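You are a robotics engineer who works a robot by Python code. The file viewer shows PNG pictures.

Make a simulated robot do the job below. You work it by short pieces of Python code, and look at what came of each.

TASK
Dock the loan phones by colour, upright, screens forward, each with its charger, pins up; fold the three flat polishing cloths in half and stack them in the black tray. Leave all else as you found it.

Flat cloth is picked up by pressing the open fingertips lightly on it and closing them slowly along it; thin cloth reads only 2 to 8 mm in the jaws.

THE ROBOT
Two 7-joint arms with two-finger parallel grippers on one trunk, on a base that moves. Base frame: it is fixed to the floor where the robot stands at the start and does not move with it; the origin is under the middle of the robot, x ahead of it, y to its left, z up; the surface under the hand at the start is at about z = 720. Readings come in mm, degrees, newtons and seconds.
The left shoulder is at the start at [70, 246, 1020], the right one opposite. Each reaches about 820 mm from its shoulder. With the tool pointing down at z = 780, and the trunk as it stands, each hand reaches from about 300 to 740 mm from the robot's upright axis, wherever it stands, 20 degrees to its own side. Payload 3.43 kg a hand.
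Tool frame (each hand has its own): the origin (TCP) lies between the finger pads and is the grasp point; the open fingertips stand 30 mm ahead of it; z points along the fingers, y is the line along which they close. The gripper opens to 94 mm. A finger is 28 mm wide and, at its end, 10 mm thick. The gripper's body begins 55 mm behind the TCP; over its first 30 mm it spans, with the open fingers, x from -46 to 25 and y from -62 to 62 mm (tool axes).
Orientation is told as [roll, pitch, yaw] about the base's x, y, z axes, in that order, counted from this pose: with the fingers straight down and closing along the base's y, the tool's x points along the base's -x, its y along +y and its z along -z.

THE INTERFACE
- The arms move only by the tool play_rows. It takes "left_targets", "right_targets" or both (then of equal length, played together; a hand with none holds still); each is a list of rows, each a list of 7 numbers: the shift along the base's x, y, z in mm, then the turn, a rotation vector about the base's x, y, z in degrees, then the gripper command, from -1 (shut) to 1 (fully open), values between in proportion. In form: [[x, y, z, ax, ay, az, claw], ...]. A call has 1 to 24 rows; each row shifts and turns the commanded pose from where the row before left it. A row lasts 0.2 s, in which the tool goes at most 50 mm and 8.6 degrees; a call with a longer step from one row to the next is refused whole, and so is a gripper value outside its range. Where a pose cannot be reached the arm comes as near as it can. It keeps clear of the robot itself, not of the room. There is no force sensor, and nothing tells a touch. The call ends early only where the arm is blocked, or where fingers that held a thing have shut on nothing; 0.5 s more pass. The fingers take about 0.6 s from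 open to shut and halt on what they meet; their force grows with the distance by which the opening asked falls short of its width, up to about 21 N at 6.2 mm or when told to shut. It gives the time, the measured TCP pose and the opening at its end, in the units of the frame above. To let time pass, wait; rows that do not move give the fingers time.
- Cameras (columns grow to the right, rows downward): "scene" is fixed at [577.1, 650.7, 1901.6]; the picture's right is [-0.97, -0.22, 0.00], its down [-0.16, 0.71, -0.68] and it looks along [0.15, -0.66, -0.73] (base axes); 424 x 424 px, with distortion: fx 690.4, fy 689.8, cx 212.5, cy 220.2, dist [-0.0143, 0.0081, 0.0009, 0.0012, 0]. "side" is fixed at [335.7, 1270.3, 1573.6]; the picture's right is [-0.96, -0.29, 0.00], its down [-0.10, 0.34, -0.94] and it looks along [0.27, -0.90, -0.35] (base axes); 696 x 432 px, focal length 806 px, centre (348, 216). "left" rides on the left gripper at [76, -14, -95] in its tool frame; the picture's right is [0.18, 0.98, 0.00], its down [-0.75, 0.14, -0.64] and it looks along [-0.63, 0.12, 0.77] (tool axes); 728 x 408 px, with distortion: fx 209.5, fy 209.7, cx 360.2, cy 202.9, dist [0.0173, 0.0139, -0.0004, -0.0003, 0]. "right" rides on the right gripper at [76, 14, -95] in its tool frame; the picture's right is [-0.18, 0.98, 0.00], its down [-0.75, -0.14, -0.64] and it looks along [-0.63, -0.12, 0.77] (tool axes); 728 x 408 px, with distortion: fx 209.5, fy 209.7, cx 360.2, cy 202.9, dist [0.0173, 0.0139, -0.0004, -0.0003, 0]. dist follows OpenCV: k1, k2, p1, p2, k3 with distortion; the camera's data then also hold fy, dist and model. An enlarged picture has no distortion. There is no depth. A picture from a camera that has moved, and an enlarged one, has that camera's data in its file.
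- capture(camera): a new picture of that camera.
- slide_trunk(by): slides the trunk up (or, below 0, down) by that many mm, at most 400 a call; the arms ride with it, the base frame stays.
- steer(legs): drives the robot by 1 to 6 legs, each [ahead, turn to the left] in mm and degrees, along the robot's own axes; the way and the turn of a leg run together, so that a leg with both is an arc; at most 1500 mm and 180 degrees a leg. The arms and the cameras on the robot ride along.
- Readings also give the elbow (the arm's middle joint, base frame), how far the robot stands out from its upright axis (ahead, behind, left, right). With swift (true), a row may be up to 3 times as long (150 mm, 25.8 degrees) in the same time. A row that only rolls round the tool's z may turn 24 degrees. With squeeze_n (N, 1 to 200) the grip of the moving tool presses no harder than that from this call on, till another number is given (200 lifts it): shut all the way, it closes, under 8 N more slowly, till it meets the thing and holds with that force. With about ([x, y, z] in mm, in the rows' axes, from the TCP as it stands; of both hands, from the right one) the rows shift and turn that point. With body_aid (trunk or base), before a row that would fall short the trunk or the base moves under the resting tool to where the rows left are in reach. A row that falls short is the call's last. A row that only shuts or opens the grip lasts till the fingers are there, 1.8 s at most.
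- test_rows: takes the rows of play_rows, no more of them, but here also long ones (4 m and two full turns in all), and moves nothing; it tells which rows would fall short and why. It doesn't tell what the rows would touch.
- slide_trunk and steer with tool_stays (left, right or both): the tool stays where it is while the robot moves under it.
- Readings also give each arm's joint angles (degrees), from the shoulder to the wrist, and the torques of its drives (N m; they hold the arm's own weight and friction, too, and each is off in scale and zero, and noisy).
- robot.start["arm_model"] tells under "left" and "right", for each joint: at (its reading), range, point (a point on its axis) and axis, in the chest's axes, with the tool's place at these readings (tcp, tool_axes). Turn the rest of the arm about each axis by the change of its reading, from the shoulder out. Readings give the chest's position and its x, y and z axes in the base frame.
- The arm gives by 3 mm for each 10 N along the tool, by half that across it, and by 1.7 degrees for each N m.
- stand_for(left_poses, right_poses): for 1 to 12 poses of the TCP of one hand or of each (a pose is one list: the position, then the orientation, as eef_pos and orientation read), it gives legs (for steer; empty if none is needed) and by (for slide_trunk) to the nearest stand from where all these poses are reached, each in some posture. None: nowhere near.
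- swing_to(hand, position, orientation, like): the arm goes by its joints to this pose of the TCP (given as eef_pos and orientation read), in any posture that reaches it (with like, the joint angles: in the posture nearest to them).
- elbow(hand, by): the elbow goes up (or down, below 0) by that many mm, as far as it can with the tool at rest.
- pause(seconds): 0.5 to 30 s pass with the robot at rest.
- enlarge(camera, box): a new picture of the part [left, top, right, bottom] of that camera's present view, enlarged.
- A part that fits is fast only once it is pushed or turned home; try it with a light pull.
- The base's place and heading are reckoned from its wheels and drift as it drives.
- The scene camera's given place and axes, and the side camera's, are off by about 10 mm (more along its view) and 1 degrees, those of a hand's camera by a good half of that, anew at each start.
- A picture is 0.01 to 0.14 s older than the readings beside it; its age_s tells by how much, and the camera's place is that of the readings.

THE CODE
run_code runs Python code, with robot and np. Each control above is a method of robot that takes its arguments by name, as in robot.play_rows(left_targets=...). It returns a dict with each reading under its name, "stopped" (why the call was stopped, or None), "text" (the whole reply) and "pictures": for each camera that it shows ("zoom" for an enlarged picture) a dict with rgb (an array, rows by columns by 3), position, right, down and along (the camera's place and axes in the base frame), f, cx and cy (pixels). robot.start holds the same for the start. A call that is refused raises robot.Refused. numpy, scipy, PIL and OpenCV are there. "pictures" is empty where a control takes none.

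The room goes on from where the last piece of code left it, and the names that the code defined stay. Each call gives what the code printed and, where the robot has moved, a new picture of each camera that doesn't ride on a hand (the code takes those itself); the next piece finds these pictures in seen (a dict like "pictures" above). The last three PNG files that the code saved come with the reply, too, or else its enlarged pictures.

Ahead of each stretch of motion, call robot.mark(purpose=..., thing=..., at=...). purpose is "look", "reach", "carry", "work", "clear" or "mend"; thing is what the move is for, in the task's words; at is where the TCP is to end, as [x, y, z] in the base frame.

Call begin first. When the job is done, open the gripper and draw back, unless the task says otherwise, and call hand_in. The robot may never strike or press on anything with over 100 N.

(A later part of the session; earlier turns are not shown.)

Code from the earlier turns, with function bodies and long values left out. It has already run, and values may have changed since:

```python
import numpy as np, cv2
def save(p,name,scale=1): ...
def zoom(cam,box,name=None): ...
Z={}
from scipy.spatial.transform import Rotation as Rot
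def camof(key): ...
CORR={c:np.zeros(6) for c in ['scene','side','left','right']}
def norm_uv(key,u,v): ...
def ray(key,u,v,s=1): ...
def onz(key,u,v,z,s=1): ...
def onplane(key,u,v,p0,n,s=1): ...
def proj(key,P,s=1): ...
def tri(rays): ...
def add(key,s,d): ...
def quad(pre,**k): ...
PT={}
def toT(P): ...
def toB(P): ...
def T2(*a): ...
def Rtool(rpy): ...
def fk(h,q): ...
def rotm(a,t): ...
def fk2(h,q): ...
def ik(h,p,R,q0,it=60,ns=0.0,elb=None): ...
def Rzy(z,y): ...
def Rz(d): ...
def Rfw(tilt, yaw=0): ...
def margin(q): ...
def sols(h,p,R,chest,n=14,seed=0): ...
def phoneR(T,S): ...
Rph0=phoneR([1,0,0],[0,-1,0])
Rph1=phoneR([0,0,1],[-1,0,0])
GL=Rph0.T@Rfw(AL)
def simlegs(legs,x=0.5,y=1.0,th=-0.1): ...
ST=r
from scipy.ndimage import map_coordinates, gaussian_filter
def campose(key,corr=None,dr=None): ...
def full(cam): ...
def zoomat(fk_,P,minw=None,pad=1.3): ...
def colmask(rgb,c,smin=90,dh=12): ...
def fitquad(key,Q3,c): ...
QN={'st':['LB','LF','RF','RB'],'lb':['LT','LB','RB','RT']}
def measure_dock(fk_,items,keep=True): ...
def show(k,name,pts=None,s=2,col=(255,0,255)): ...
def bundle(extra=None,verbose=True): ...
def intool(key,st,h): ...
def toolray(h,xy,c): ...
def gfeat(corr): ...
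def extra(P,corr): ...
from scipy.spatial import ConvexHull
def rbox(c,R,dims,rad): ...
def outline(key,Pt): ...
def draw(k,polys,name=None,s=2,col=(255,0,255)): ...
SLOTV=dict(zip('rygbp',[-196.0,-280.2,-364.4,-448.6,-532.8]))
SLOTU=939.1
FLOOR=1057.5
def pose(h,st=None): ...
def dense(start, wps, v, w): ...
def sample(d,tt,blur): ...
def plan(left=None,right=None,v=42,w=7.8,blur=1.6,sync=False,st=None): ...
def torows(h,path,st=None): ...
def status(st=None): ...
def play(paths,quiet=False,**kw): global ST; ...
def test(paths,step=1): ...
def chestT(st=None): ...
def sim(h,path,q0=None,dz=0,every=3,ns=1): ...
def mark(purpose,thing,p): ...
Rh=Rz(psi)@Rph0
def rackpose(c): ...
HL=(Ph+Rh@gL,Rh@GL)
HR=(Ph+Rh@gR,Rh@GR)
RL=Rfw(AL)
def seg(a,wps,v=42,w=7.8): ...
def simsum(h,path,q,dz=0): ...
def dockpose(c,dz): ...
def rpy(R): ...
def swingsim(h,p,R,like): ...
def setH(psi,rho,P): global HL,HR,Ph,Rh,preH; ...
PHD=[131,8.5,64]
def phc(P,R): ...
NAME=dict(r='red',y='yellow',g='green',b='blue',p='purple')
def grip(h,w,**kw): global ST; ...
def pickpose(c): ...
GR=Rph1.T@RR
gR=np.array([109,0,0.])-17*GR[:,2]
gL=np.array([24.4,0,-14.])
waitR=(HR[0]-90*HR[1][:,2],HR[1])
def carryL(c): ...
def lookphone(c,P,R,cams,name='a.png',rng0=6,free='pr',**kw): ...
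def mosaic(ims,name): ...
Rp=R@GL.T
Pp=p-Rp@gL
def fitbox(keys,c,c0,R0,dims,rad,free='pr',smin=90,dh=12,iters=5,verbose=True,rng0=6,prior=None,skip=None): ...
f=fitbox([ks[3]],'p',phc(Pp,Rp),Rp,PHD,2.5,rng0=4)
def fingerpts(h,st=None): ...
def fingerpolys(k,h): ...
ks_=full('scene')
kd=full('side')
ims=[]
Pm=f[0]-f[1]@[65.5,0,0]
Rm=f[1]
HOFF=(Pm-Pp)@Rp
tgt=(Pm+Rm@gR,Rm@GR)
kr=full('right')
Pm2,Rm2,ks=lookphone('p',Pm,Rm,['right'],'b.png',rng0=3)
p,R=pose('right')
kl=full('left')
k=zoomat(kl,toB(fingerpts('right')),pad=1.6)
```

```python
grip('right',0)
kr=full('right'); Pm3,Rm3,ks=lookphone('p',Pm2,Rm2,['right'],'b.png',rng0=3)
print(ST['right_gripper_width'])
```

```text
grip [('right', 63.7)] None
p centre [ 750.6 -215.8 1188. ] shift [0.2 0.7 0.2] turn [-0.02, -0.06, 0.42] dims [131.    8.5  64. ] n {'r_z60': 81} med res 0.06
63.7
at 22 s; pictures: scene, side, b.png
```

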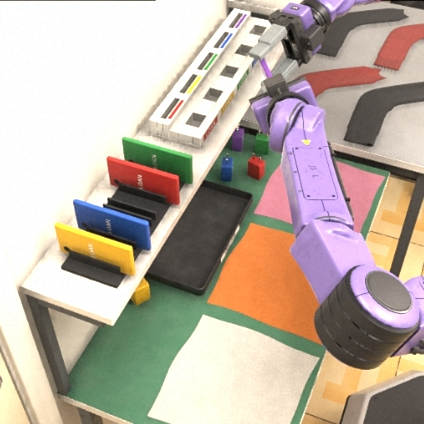

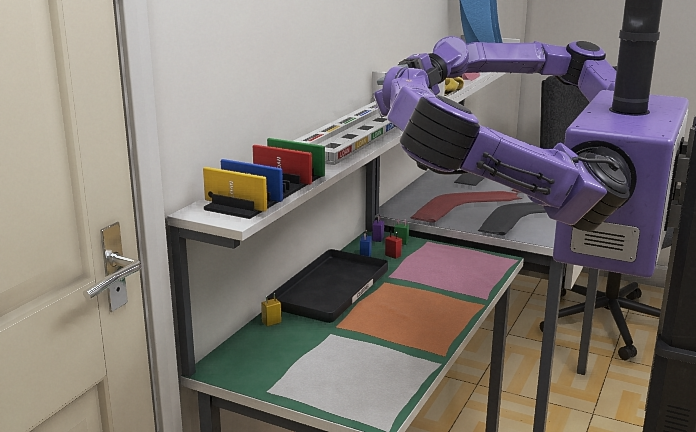

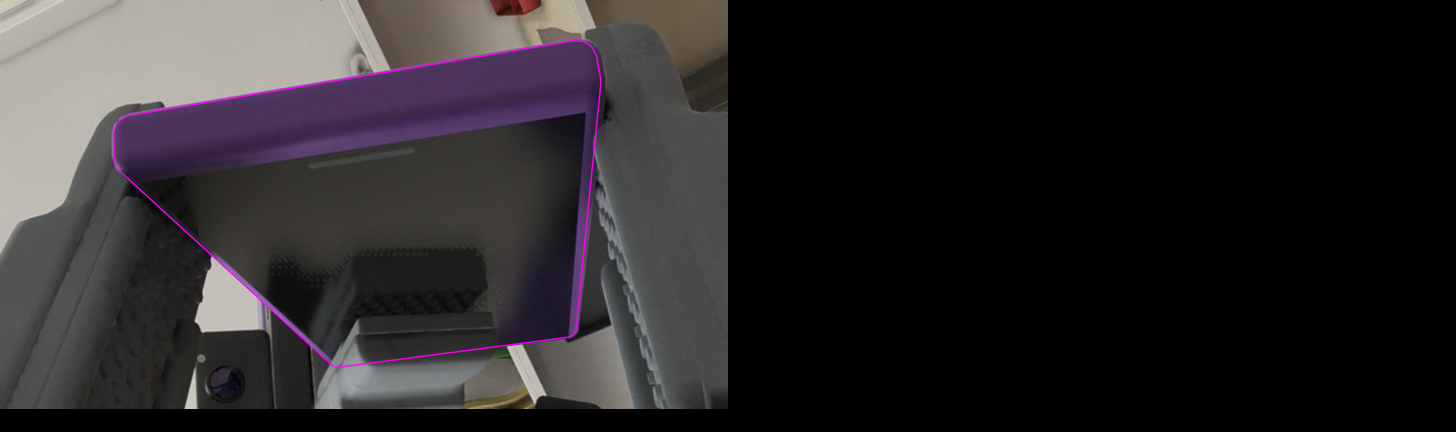

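```python
def prepick(c): return pickpose(c)-75*RL[:,2]
def inhand(P,R,h='right'):
    p,Q=pose(h); return (P-p)@Q, Q.T@R
def tool_for(P,R,ih):
    Q=R@ih[1].T; return P-Q@ih[0],Q
def slotP(c,dz): return np.array([SLOTU,SLOTV[c],FLOOR+dz])
IH=((np.zeros(3)-gR)@GR+[0,0,2],GR.T)
print(IH[0],inhand(Pm3,Rm3)[0],np.degrees(Rot.from_matrix(inhand(Pm3,Rm3)[1]@IH[1].T).as_rotvec()))
def carryR(c,nxt):
    p,R=pose('left'); a=tool_for(slotP(c,64)-[45,0,0],Rph1,IH); b=tool_for(slotP(c,43),Rph1,IH)
    lw=[(p-72*R[:,2],R,32,30)]+nxt
    return plan(left=lw,right=[(None,None,0,-2.5),(*a,0),(*b,0,22)])
mark('clear','purple loan phone',pose('left')[0]-72*pose('left')[1][:,2])
grip('left',32)
pa=carryR('p',[(prepick('b'),RL,30)]); test(pa)
mark('carry','purple loan phone',pa['right'][-1][0])
play(pa)
p,Q=pose('right'); Pe=p+Q@IH[0]; Re=Q@IH[1]; print('expected bottom',Pe)
kr=full('right'); save(Z[kr],'b.png',2)
Pm,Rm,ks=lookphone('p',Pe,Re,['scene','side','right'],'a.png',rng0=4); print('bottom',Pm)
```

```text
[-89.3   0.   81.5] [-91.   -0.8  80.3] [ 0.  -1.5 -0.1]
grip [('left', 32.2)] None
every row is in reach
left 18 rows; error [-0.3 -0.3  0.3] [0.21, 0.2, 0.0]
right 18 rows; error [-0.7 -0.7  0.3] [0.23, -0.1, -0.13]
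left [ 786.1  109.1 1128. ] z [0.938, 0.001, -0.345] y [-0.0, 1.0, 0.004] w 29.2 q [133, 78, 53, 131, -129, -61, 91] elb [ 368.  344. 1195.]
right [ 922.9 -533.5 1220.7] z [0.82, 0.0, -0.572] y [-0.002, -1.0, -0.004] w 63.7 q [140, 52, 49, 83, 77, 53, 19] elb [ 451. -638. 1287.]
t 26.7 chest z 1149.6 stopped None
expected bottom [ 938.6 -533.1 1100.8]
p centre [ 938.3 -532.7 1167.9] shift [-0.2  0.7  1.6] turn [0.77, 1.41, 0.33] dims [131.    8.5  64. ] n {'sc_z63': 11, 'sd_z65': 39, 'r_z67': 67} med res 0.06
bottom [ 936.8 -531.5 1102.5]
at 27 s; pictures: scene, side, b.png, a.png
```

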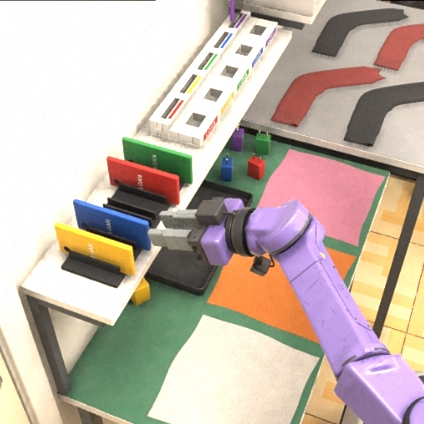

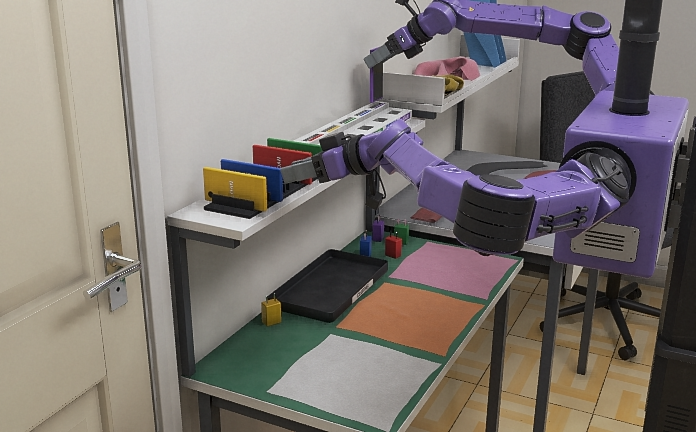

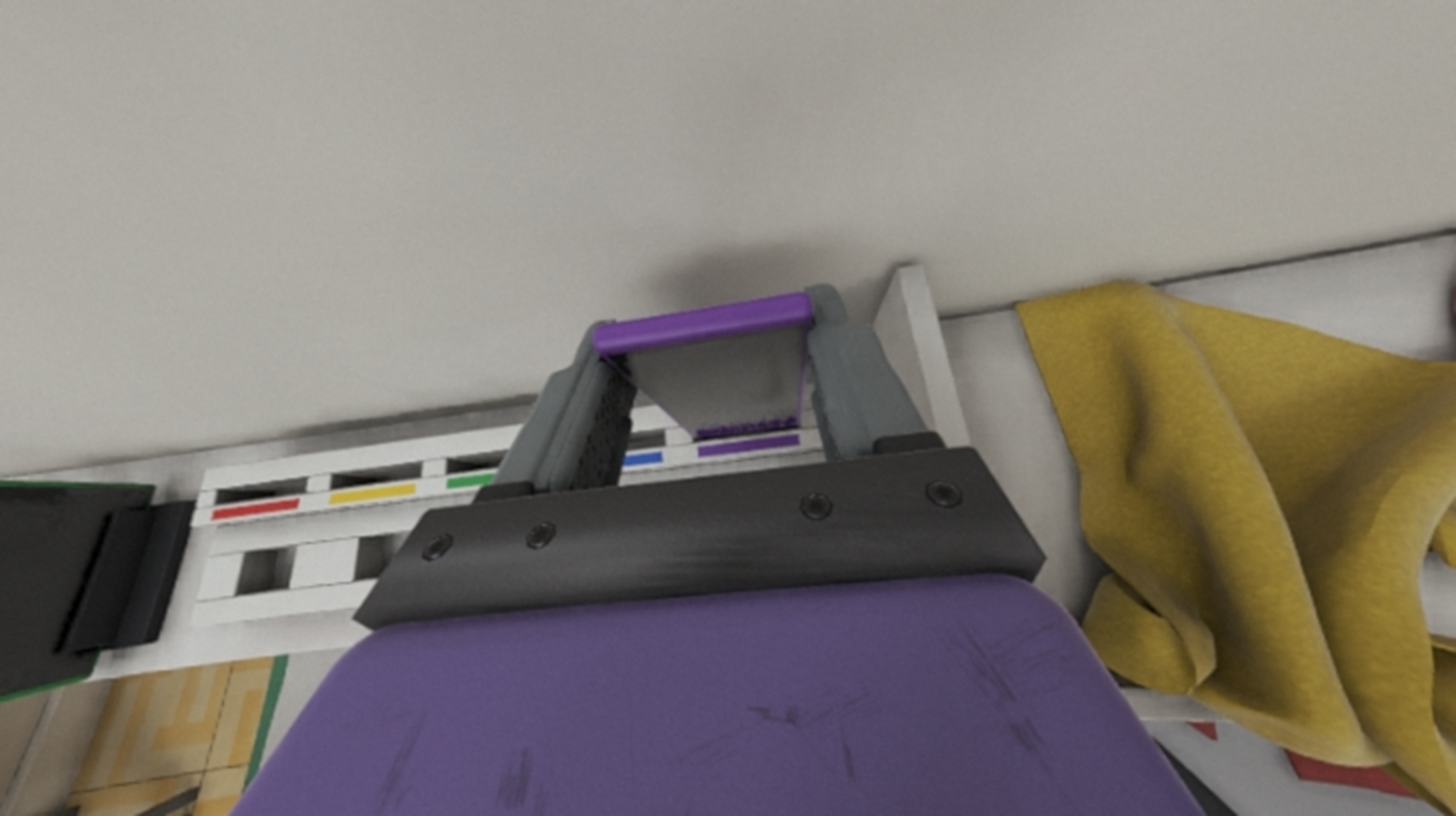

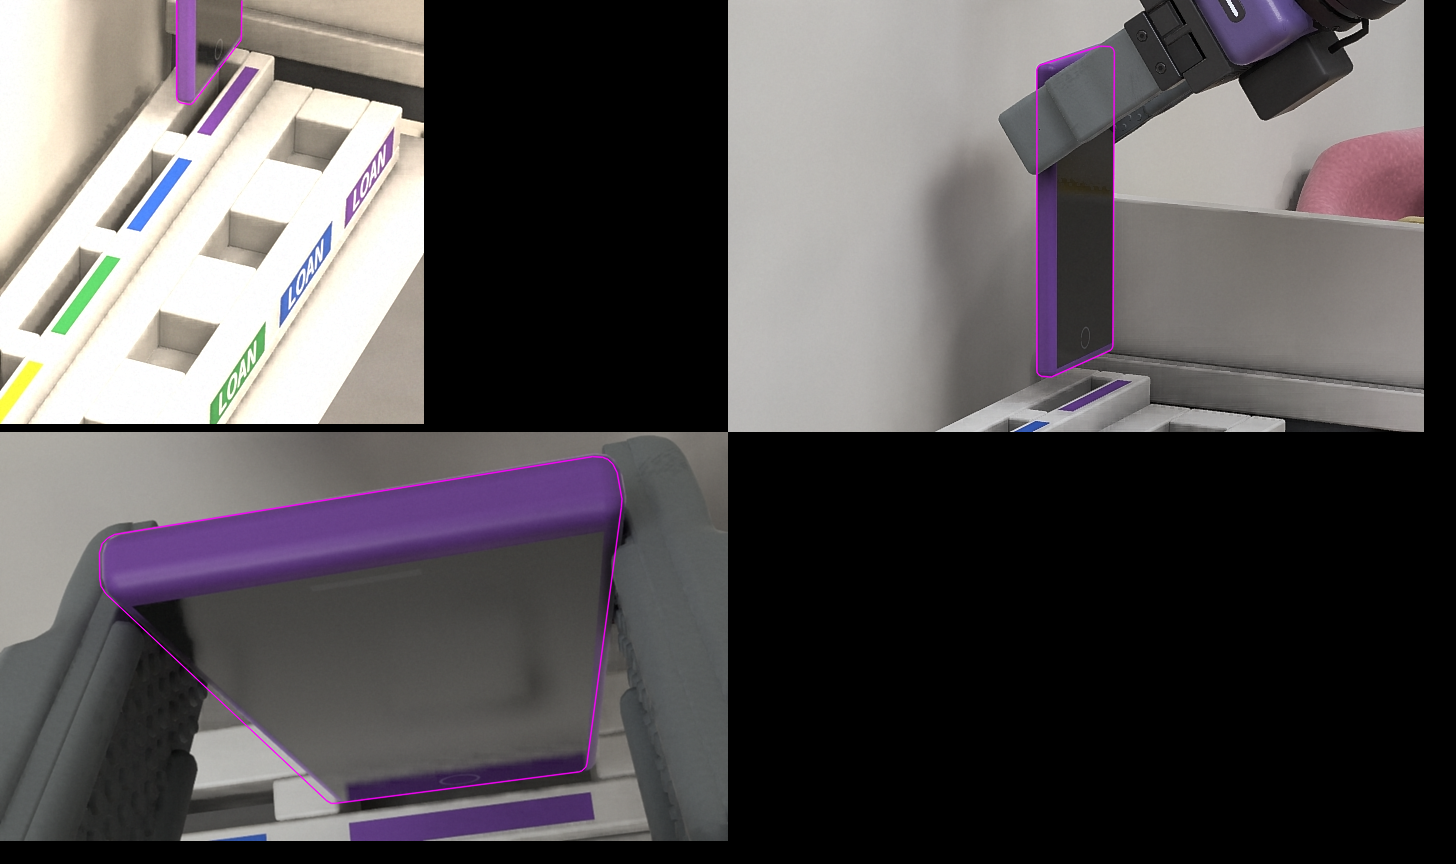

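```python
o=measure_dock(kr,['st_p','st_y','st_r'],keep=True)
ksd=full('side'); ksc=full('scene')
o=measure_dock(ksd,['st_p','st_b','st_g'],keep=True); o=measure_dock(ksc,['st_p','st_b','st_g','st_y','st_r'],keep=True)
CORR_old={k:v.copy() for k,v in CORR.items()}; PT_old={k:v.copy() for k,v in PT.items()}
vv,HH=bundle(extra)
for v_,h_ in zip(vv,HH):
    if v_[0] in('left','right'): print(v_[0],np.round(h_,2).tolist())
for c in 'rygbp': print(c,toT(np.mean([PT[f'st_{c}_{s}'] for s in QN['st']],0)))
g=gfeat(CORR); print(np.hstack([g['left'],g['right']])[6:])
k=zoomat(kr,toB([slotP('p',32)+[0,45,0],slotP('p',32)-[0,45,0]]),pad=1.1); save(Z[k],'a.png',2); kz=k
```

```text
right st_p off [1.1 3.4] spread 1.0 f 1244
right st_y off [1.6 3.7] spread 1.1 f 1250
right st_r off [1.8 3.6] spread 0.9 f 1258
side st_p off [0.1 0.1] spread 0.3 f 4770
side st_b off [0.1 0.2] spread 0.3 f 4770
side st_g off [0.3 0.2] spread 0.3 f 4770
scene st_p off [ 0.1 -0. ] spread 0.5 f 4057
scene st_b off [-0.   0.2] spread 0.5 f 4043
scene st_g off [0.4 0.4] spread 0.5 f 4048
scene st_y off [0.  0.2] spread 0.6 f 4048
scene st_r off [-0.3  0.1] spread 0.4 f 4057
rms 0.47 drift [-3.52, 1.7, 0.14] sd of a dock point [0.5 0.4 0.6]
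scene [-4.75, -4.26, 12.44, 0.02, -0.05, 0.2] +- [1.46, 1.07, 1.43, 0.04, 0.07, 0.08]
side [6.99, 3.9, 2.4, -0.54, 0.07, -0.17] +- [2.04, 1.2, 2.24, 0.04, 0.07, 0.07]
left [-0.61, 1.59, 6.34, -0.33, 0.1, 0.04] +- [0.1, 0.38, 0.39, 0.07, 0.05, 0.04]
right [3.15, 2.68, -2.73, -0.06, -0.26, -0.31] +- [0.1, 0.39, 0.4, 0.08, 0.05, 0.04]
left [-0.07, 0.01, 0.09, -0.01, -0.03, -0.03]
left [-0.23, 0.06, 0.0, -0.02, -0.03, -0.03]
left [0.17, -0.5, -0.17, 0.04, 0.03, -0.03]
right [0.08, -0.05, -0.11, 0.01, 0.01, 0.0]
right [0.06, 0.08, -0.35, 0.02, 0.04, 0.03]
right [-0.19, -0.15, -0.12, 0.02, -0.03, 0.03]
r [ 926.9 -196.2 1090.1]
y [ 927.  -280.3 1090.1]
g [ 927.  -364.4 1090.1]
b [ 927.  -448.6 1090.1]
p [ 926.9 -532.7 1090.1]
[[ 15.1 -47.   29.3  14.2 -47.   29.4]
 [ 14.3  47.   29.3  14.8  47.   29.6]
 [-12.  -47.   29.6 -11.2 -47.   28.8]
 [-12.4  47.   29.2 -11.4  47.   28.9]]
at 27 s; pictures: a.png
```

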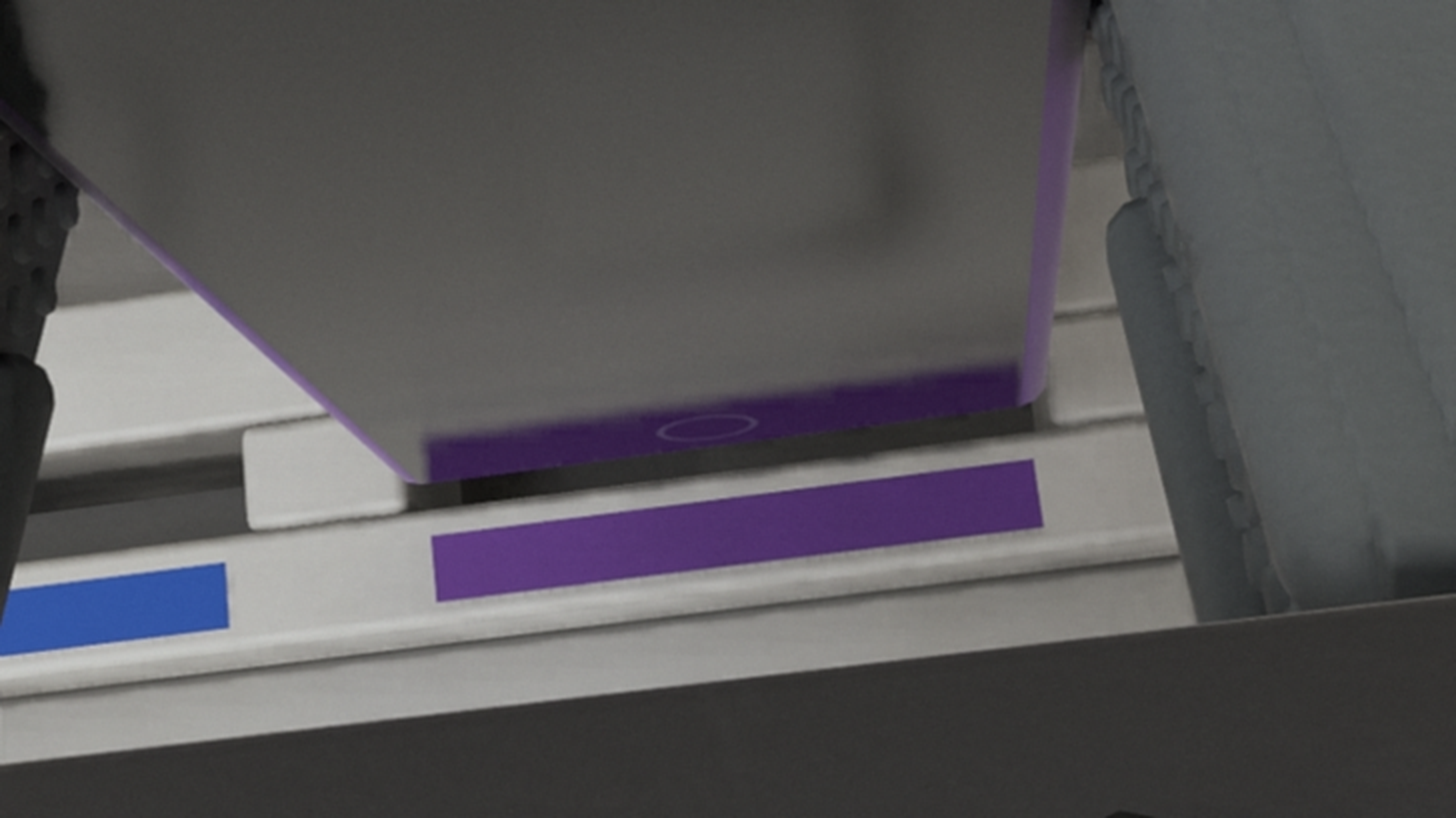

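```python
ztop=np.mean([v[2] for n,v in PT.items() if n.startswith('st_')]); SLOTU=938.5; FLOOR=1058.3
for n,uv in (('front L',(403,514)),('front R',(1051,427)),('back L div',(300,421)),('back R',(1056,321))): print(n,toT(onz(kz,*uv,ztop,2)))
for kk_,sm in (([ks[0],ks[1]],60),([ks[2],kz],45),([ks[0],ks[1],ks[2],kz],45)):
    f=fitbox(kk_,'p',phc(Pm,Rm),Rm,PHD,2.5,rng0=2.5,smin=sm,dh=15); print('   bottom',f[0]-f[1]@[65.5,0,0],'tilt',np.degrees(Rot.from_matrix(f[1]@Rph1.T).as_rotvec()).round(2).tolist())
def slotpoly(k,c): return proj(k,toB([[SLOTU+a*5.3,SLOTV[c]+b*33.6,ztop] for a,b in((-1,-1),(-1,1),(1,1),(1,-1))]))
mosaic([draw(k,[outline(k,rbox(*f,2.5)),slotpoly(k,'p')],None,1) for k in ks+[kz]],'a.png')
```

```text
front L [ 932.8 -499.2 1090.1]
front R [ 933.2 -566.1 1090.1]
back L div [ 944.1 -489.  1090.1]
back R [ 944.  -568.2 1090.1]
p centre [ 938.3 -533.4 1168.8] shift [ 0.  -0.8  0.9] turn [-0.1, -0.03, 0.44] dims [131.    8.5  64. ] n {'sc_z63': 14, 'sd_z65': 41} med res 0.07
   bottom [ 936.9 -532.4 1103.4] tilt [0.89, 1.29, 0.64]
p centre [ 938.5 -533.7 1167.3] shift [ 0.2 -1.1 -0.6] turn [-0.91, 0.19, -0.16] dims [131.    8.5  64. ] n {'r_z67': 97, 'r_z81': 60} med res 0.04
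   bottom [ 936.8 -533.6 1101.8] tilt [0.09, 1.5, 0.03]
p centre [ 938.1 -533.7 1168.7] shift [-0.2 -1.   0.7] turn [-0.62, -0.03, -0.36] dims [131.    8.5  64. ] n {'sc_z63': 15, 'sd_z65': 41, 'r_z67': 96, 'r_z81': 59} med res 0.13
   bottom [ 936.6 -533.3 1103.2] tilt [0.38, 1.28, -0.17]
at 27 s; pictures: a.png
```

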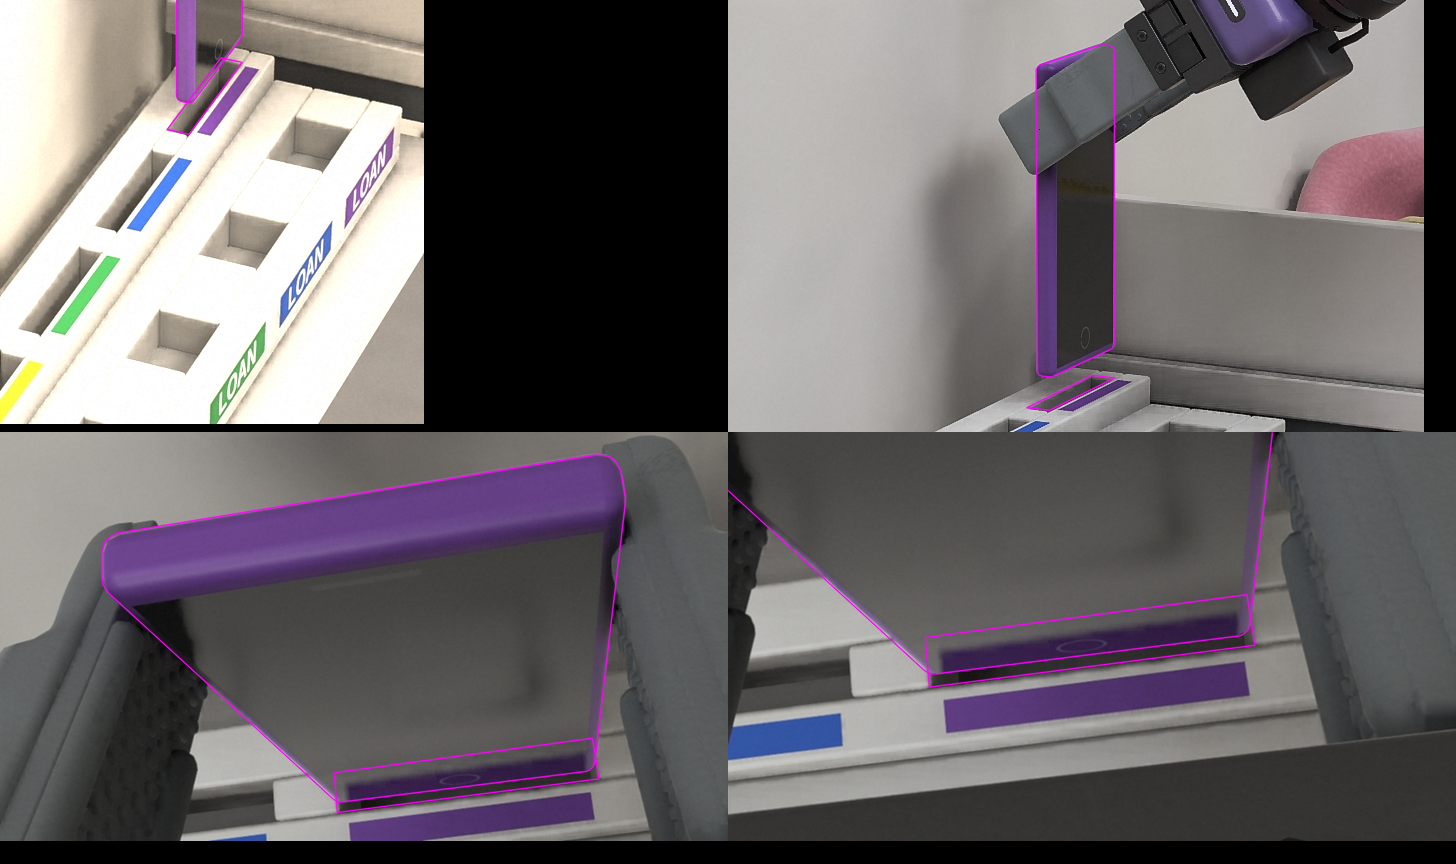

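```python
SLOTV=dict(zip('rygbp',[-196.2,-280.3,-364.4,-448.6,-532.7]))
Pm=f[0]-f[1]@[65.5,0,0]; Rm=f[1]; IH=inhand(Pm,Rm); IH0=IH; print(IH[0])
t=tool_for(slotP('p',34.5),Rph1,IH)
mark('carry','purple loan phone',tool_for(slotP('p',1),Rph1,IH)[0])
play(plan(right=[(*t,0,6)]))
def checkslot(c,cams=('scene','side','right'),name='a.png'):
    p,Q=pose('right'); Pe=p+Q@IH[0]; Re=Q@IH[1]; ks=[]
    for cam in cams:
        f_=full(cam); ks.append(zoomat(f_,toB(rbox(phc(Pe,Re),Re,PHD,2.5)),pad=1.25))
        if cam=='right': ks.append(zoomat(f_,toB([slotP(c,32)+[0,45,0],slotP(c,32)-[0,45,0]]),pad=1.1))
    print('by hand pose',Pe-slotP(c,0))
    for kk_,sm in (([k for k in ks if camof(k)!='right'],60),([k for k in ks if camof(k)=='right'],45),(ks,45)):
        f=fitbox(kk_,c,phc(Pe,Re),Re,PHD,2.5,rng0=3,smin=sm,dh=15,verbose=False)
        if f is not None: print('   foot - slot',f[0]-f[1]@[65.5,0,0]-slotP(c,0),'tilt',np.degrees(Rot.from_matrix(f[1]@Rph1.T).as_rotvec()).round(2).tolist())
    mosaic([draw(k,[outline(k,rbox(*f,2.5)),slotpoly(k,c)],None,1) for k in ks],name)
    return f[0]-f[1]@[65.5,0,0],f[1]
Pm,Rm=checkslot('p')
```

```text
[-88.5   0.2  78.5]
right 4 rows; error [0.4 0.3 0.1] [0.15, 0.58, 0.4]
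left [ 786.2  109.2 1127.9] z [0.938, 0.001, -0.345] y [-0.0, 1.0, 0.004] w 29.2 q [133, 78, 53, 131, -129, -61, 91] elb [ 367.  344. 1195.]
right [ 922.5 -532.  1210.1] z [0.827, 0.006, -0.562] y [0.008, -1.0, 0.0] w 63.7 q [139, 53, 49, 85, 75, 51, 21] elb [ 449. -643. 1283.]
t 27.8 chest z 1149.6 stopped None
by hand pose [-0.8  0.7 34.5]
   foot - slot [-0.7  0.9 34.7] tilt [0.46, 0.57, 0.35]
   foot - slot [ 0.9  0.6 34.9] tilt [0.16, -0.28, 1.0]
   foot - slot [ 0.8  0.4 35.1] tilt [0.12, -0.29, 1.21]
at 28 s; pictures: scene, side, a.png
```

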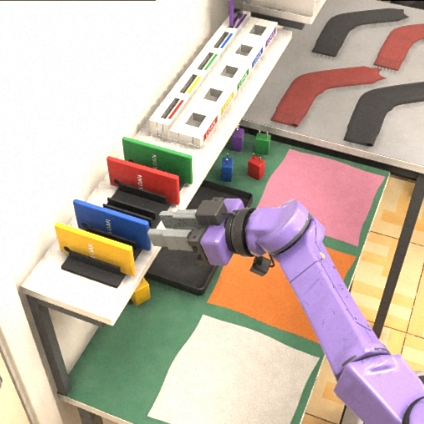

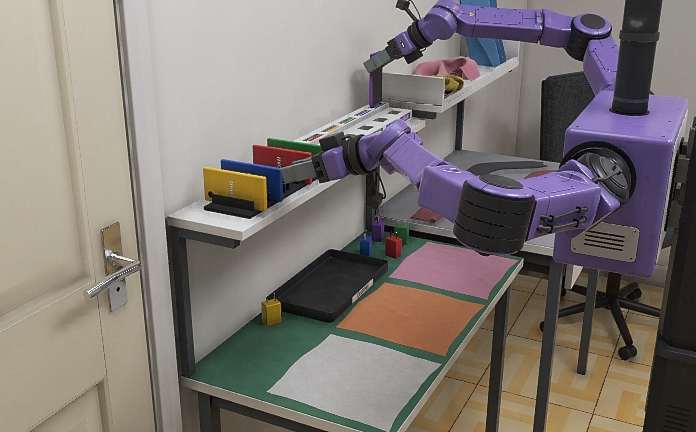

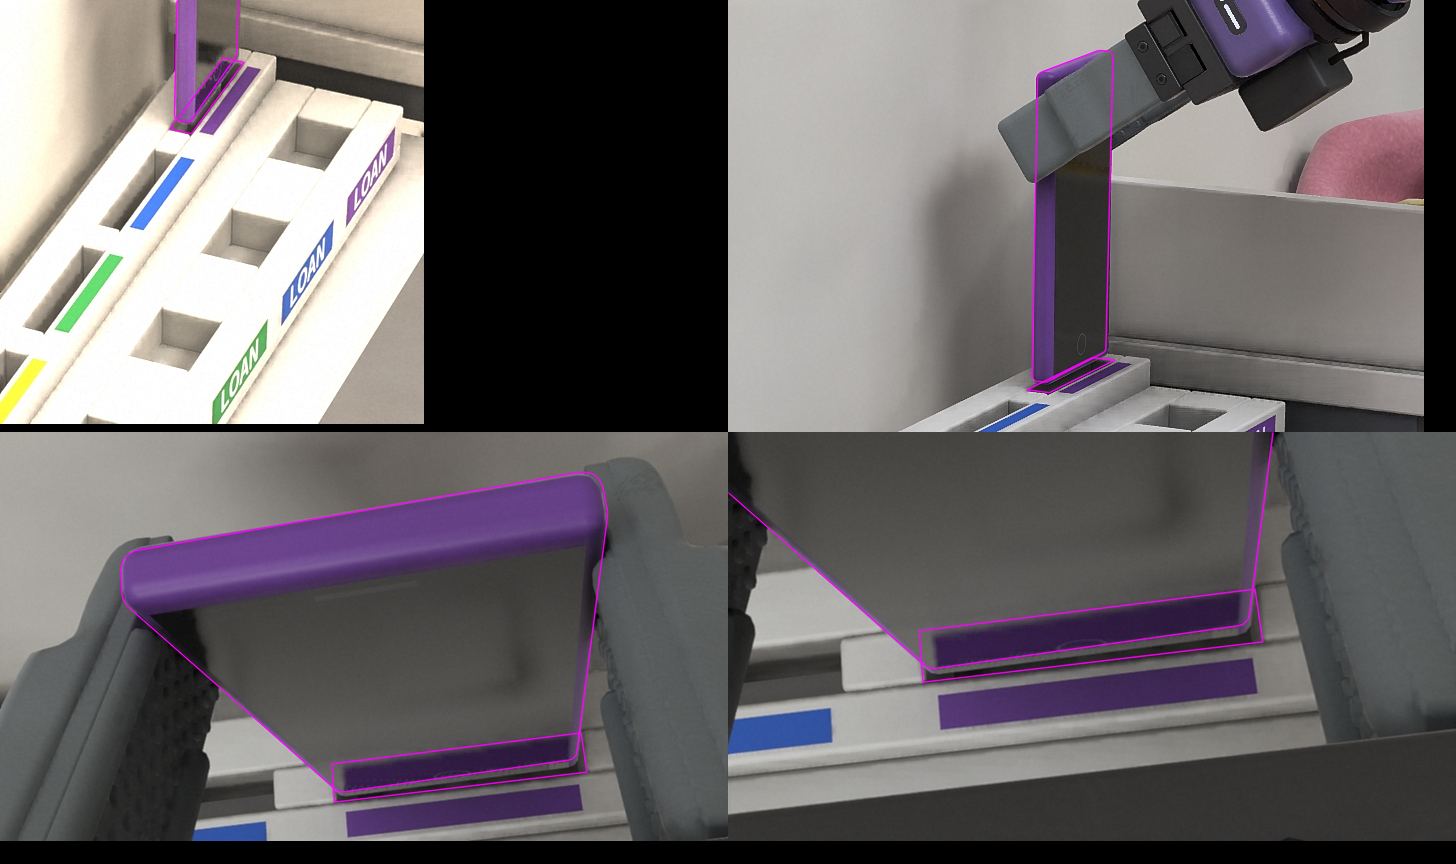

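```python
def foot():
    p,Q=pose('right'); return p+Q@IH[0]
p,Q=pose('right'); d=slotP('p',0)-foot()
play(plan(right=[(p+[d[0],d[1],-1],Q,0,2),(p+[d[0],d[1],-10],Q,0,5)]))
Pm,Rm=checkslot('p')
```

```text
right 5 rows; error [-0.4 -0.7  0.1] [0.0, 0.0, -0.0]
left [ 786.   109.1 1128. ] z [0.938, 0.001, -0.345] y [-0.0, 1.0, 0.004] w 29.2 q [133, 78, 53, 131, -129, -61, 91] elb [ 367.  344. 1195.]
right [ 922.9 -533.3 1200.2] z [0.827, 0.006, -0.562] y [0.008, -1.0, 0.0] w 63.7 q [138, 53, 48, 86, 75, 50, 22] elb [ 450. -645. 1279.]
t 29.2 chest z 1149.6 stopped None
by hand pose [-0.4 -0.7 24.6]
   foot - slot [-0.3 -0.2 25. ] tilt [0.53, 0.55, 0.37]
   foot - slot [ 0.8 -0.6 24.7] tilt [0.18, -0.0, 0.65]
   foot - slot [ 0.4 -0.7 24.9] tilt [0.16, 0.16, 0.67]
at 29 s; pictures: scene, side, a.png
```

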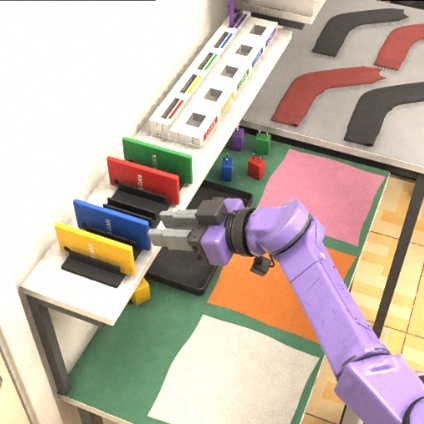

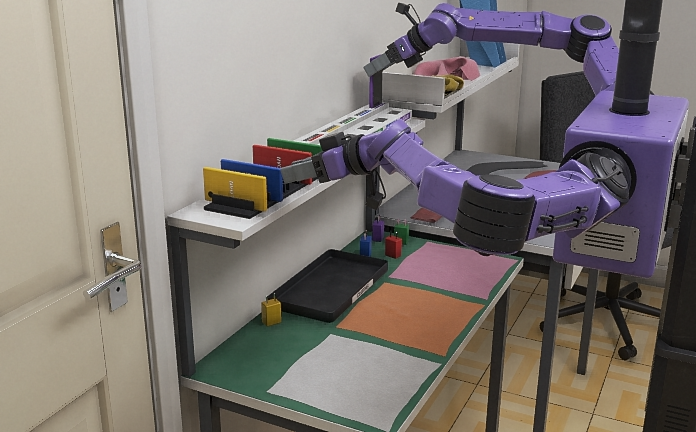

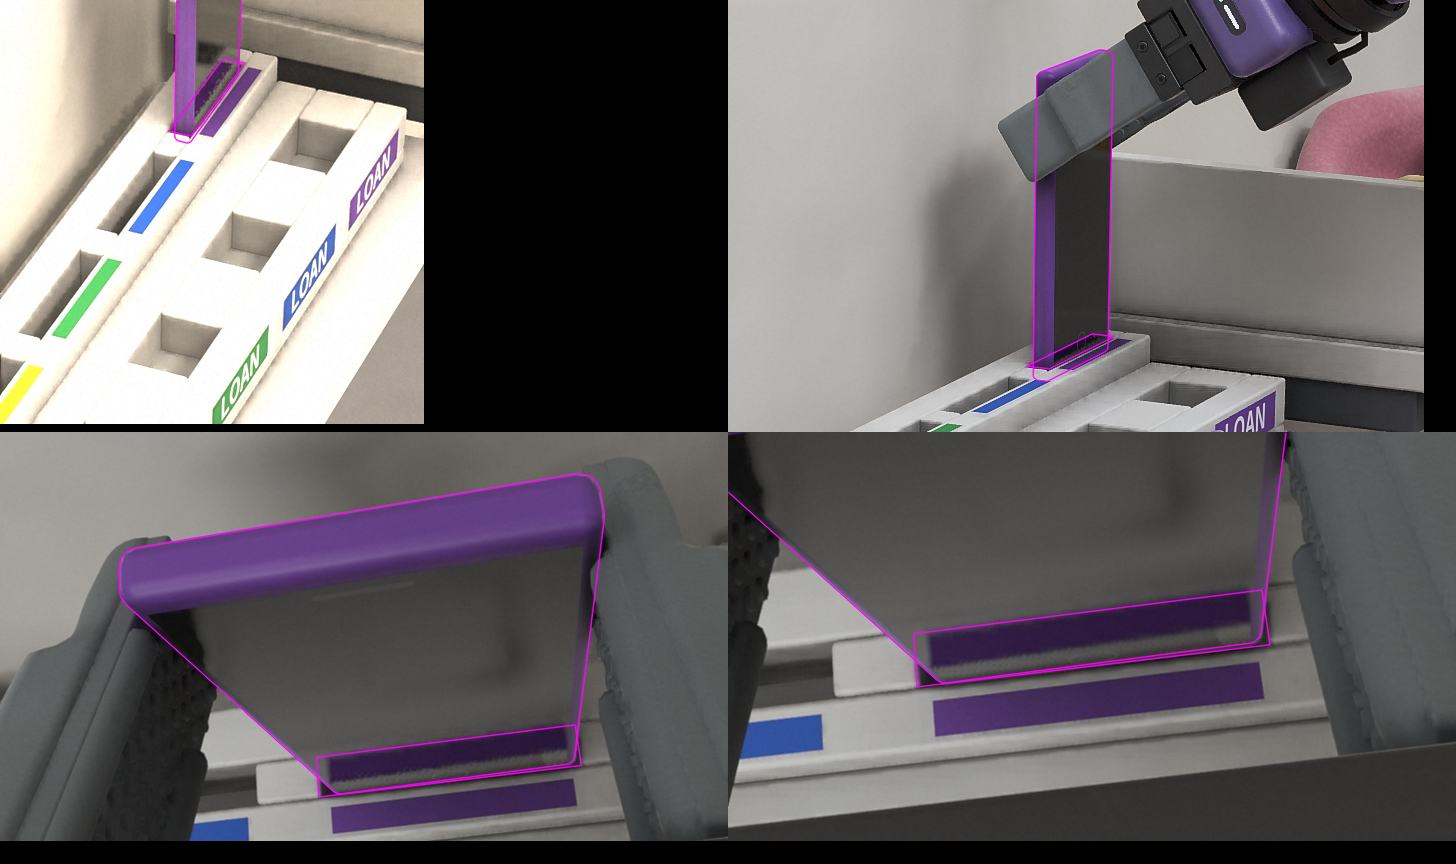

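```python
p,Q=pose('right'); d=slotP('p',0.3)-foot()
play(plan(right=[(p+[0,0.3,d[2]],Q,0,9)]))
print(foot()-slotP('p',0))
mark('clear','purple loan phone',pose('right')[0]-45*pose('right')[1][:,2])
grip('right',71)
Pm,Rm=checkslot('p',('side','right'))
```

```text
right 5 rows; error [ 0.2  0.2 -0.3] [0.0, 0.0, -0.0]
left [ 786.2  109.2 1127.9] z [0.938, 0.001, -0.345] y [-0.0, 1.0, 0.004] w 29.2 q [133, 78, 53, 131, -129, -61, 91] elb [ 367.  344. 1195.]
right [ 923.1 -532.8 1175.6] z [0.827, 0.006, -0.562] y [0.008, -1.0, 0.0] w 63.7 q [137, 54, 47, 88, 72, 47, 26] elb [ 449. -648. 1272.]
t 30.5 chest z 1149.6 stopped None
[-0.2 -0.1 -0. ]
grip [('right', 70.6)] None
by hand pose [ 1.1 -0.  -0. ]
   foot - slot [ 0.4 -0.5  0.6] tilt [-0.1, 0.53, 0.15]
   foot - slot [ 1.7 -0.1 -0.2] tilt [0.17, -0.8, 0.65]
   foot - slot [ 1.7 -0.   0.5] tilt [0.18, -0.94, 0.36]
at 31 s; pictures: scene, side, a.png
```

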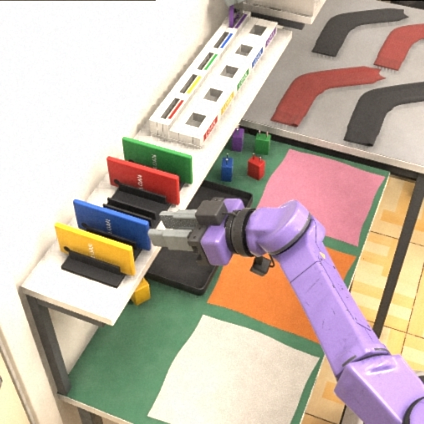

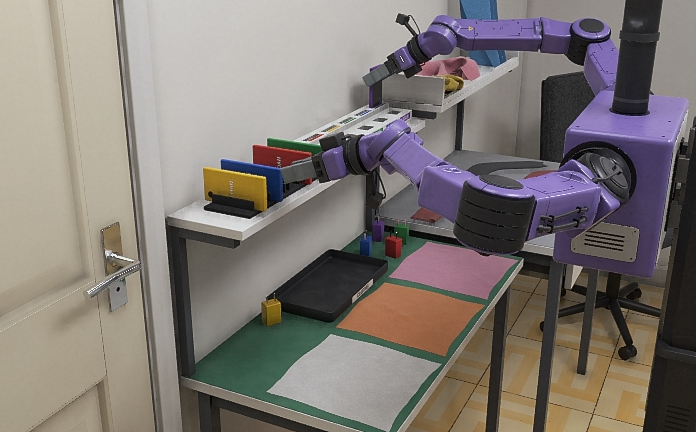

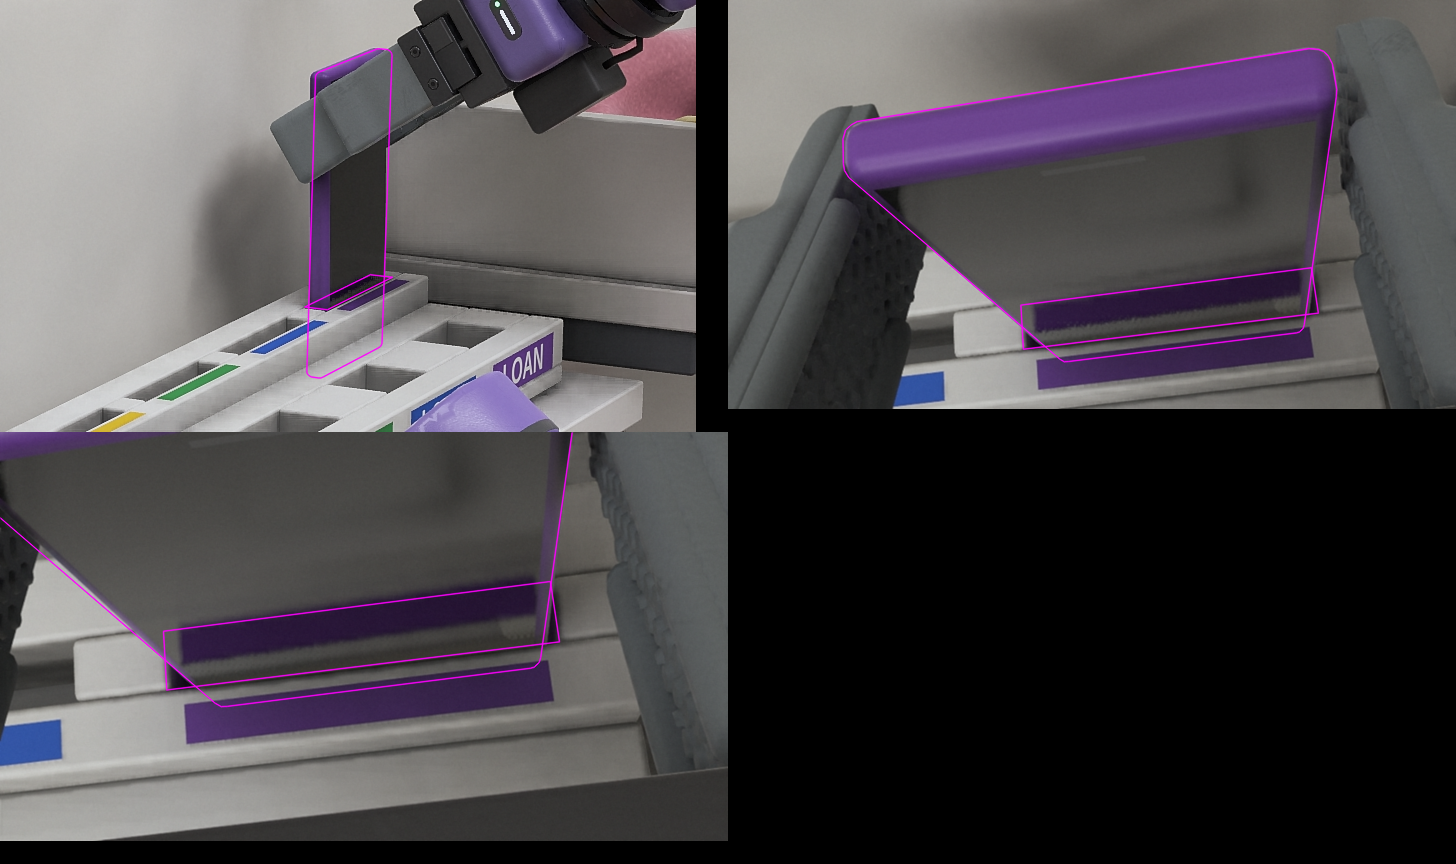

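```python
def next_phone(c):
    p,R=pose('right'); pk=pickpose(c)
    mark('reach',NAME[c]+' loan phone',pk)
    if not play(plan(left=[(pk,RL,24,25)],right=[(p-50*R[:,2]+[0,0,8],R,None,20)],sync=True),quiet=True): return
    print('at pick',pose('left')[0]-pk)
    grip('left',0)
    if not 11<ST['left_gripper_width']<15: print('odd width'); return
    mark('carry',NAME[c]+' loan phone',HL[0])
    p,R=pose('right')
    play(plan(left=carryL(c),right=[(p+[-45,0.25*(waitR[0][1]-p[1]),15],R,84),(*waitR,84)],sync=True))
    p,R=pose('left'); Rp=R@GL.T; Pp=p-Rp@gL+Rp@HOFF
    Pm,Rm,ks=lookphone(c,Pp,Rp,['right'],rng0=4,smin=60); print('vs last time',(Pm-Pp)@Rp)
    return Pm,Rm
waitR=(HR[0]+Rh@HOFF-85*HR[1][:,2],HR[1])
res=next_phone('b')
```

```text
at pick [-0.4  0.4 -0.2]
grip [('left', 13.1)] None
STOPPED t: 35.1
left_eef_pos: [801.2, -58.8, 1181.2]
left_orientation: [-5.1, -69.2, -10.9]
left_gripper_width: 0.0
left_joint angles: [136.7, 71.6, 57.8, 125.3, -115.6, -55.9, 82.7]
left_joint torques: [10.63, -5.88, 8.57, -3.66, -0.52, 0.21, 0.18]
left_elbow: [434.0, 263.1, 1224.0]
right_eef_pos: [720.6, -573.7, 1223.1]
right_orientation: [-32.6, 37.9, 149.8]
right_gripper_width: 83.7
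right_joint angles: [148.0, 63.8, 54.1, 104.3, 89.6, 63.7, 30.3]
right_joint torques: [10.15, -5.76, 7.24, -6.06, 0.01, -0.38, -0.2]
right_elbow: [281.0, -734.0, 1268.0]
left joints allow a turn about the tool's z of: 
left 15 rows; error [ 66.5 266.2 -17. ] [16.55, -8.86, 48.61]
right 15 rows; error [ 62.3 -95.5   6.4] [-55.04, -29.26, -8.5]
left [ 799.5   79.  1181.2] z [0.929, -0.106, -0.354] y [0.102, 0.994, -0.032] w 0.0 q [137, 72, 58, 125, -116, -56, 83] elb [ 383.  333. 1224.]
right [ 808.  -442.1 1223.1] z [0.673, 0.325, -0.665] y [0.017, -0.905, -0.425] w 83.7 q [148, 64, 54, 104, 90, 64, 30] elb [ 402. -675. 1268.]
t 35.1 chest z 1150.8 stopped stopped in row 7 (left hand): the held thing left the tool; the commanded pose is now the measured one
too few edges
vs last time [0. 0. 0.]
at 35 s; pictures: scene, side, a.png
```

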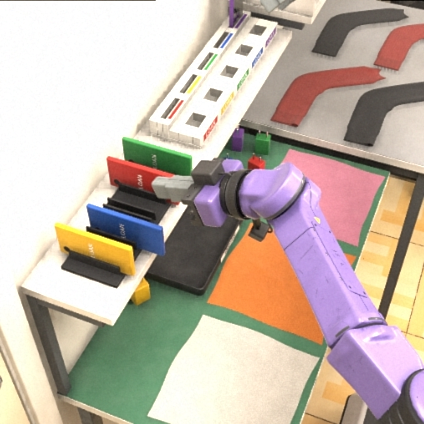

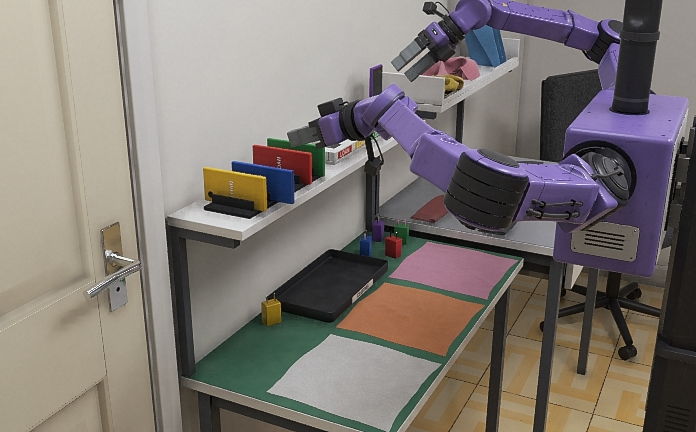

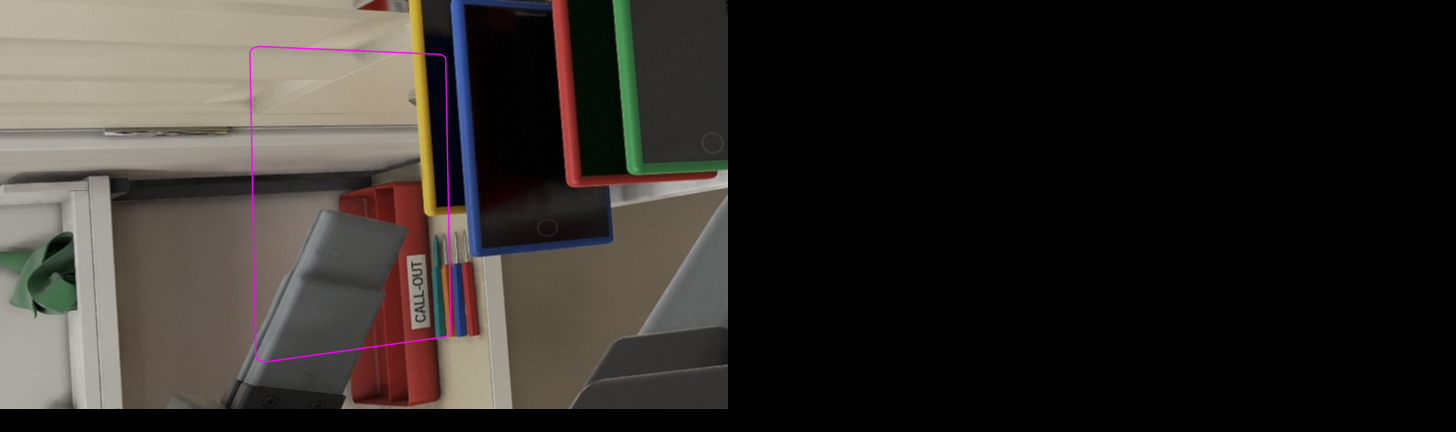

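```python
ksc=full('scene'); ksd=full('side'); kl=full('left'); kr=full('right')
Pb=rackpose('b')+[-28,0,0.8]
ks=[zoomat(f_,toB(rbox(phc(Pb,Rph0),Rph0,PHD,2.5)),pad=1.5) for f_ in (ksc,ksd,kl,kr)]
f=fitbox(ks[:2],'b',phc(Pb,Rph0),Rph0,PHD,2.5,rng0=8,prior=[10,3,3,2,2,2,.001,.001,.001])
f=fitbox(ks,'b',f[0],f[1],PHD,2.5,rng0=3)
mosaic([draw(k,[outline(k,rbox(*f,2.5))],None,1) for k in ks],'a.png')
Z['sc_rack3']=zoom('scene',[45,130,205,290]); Z['sd_rack3']=zoom('side',[185,125,345,225])
for c in 'yrg': fitbox(['sc_rack3','sd_rack3'],c,phc(rackpose(c)+[-.6,0,.8],Rph0),Rph0,PHD,2.5,rng0=4)
save(Z['sc_rack3'],'b.png',3); save(Z[kl],'c.png',2)
```

```text
b centre [ 872.6  109.3 1087.5] shift [ 2.6  0.2 -0.3] turn [0.59, -0.01, 0.29] dims [131.    8.5  64. ] n {'sc_z107': 55, 'sd_z108': 77} med res 0.1
b centre [ 871.8  110.1 1087.8] shift [-0.8  0.9  0.3] turn [-0.3, 0.12, -0.21] dims [131.    8.5  64. ] n {'sc_z107': 53, 'sd_z108': 77, 'l_z109': 24, 'r_z110': 57} med res 0.2
y centre [ 897.7  163.6 1087.6] shift [ 0.3 -0.6 -0.2] turn [0.3, -0.04, 1.0] dims [131.    8.5  64. ] n {'sc_rack3': 56, 'sd_rack3': 79} med res 0.12
r centre [ 898.    -2.4 1087.6] shift [ 0.6 -1.4 -0.2] turn [-0.02, -0.03, 0.95] dims [131.    8.5  64. ] n {'sc_rack3': 44, 'sd_rack3': 66} med res 0.14
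g centre [ 897.3  -56.  1087.4] shift [-0.1 -0.  -0.4] turn [-0.33, 0.02, -0.06] dims [131.    8.5  64. ] n {'sc_rack3': 45, 'sd_rack3': 42} med res 0.06
at 35 s; pictures: a.png, b.png, c.png
```

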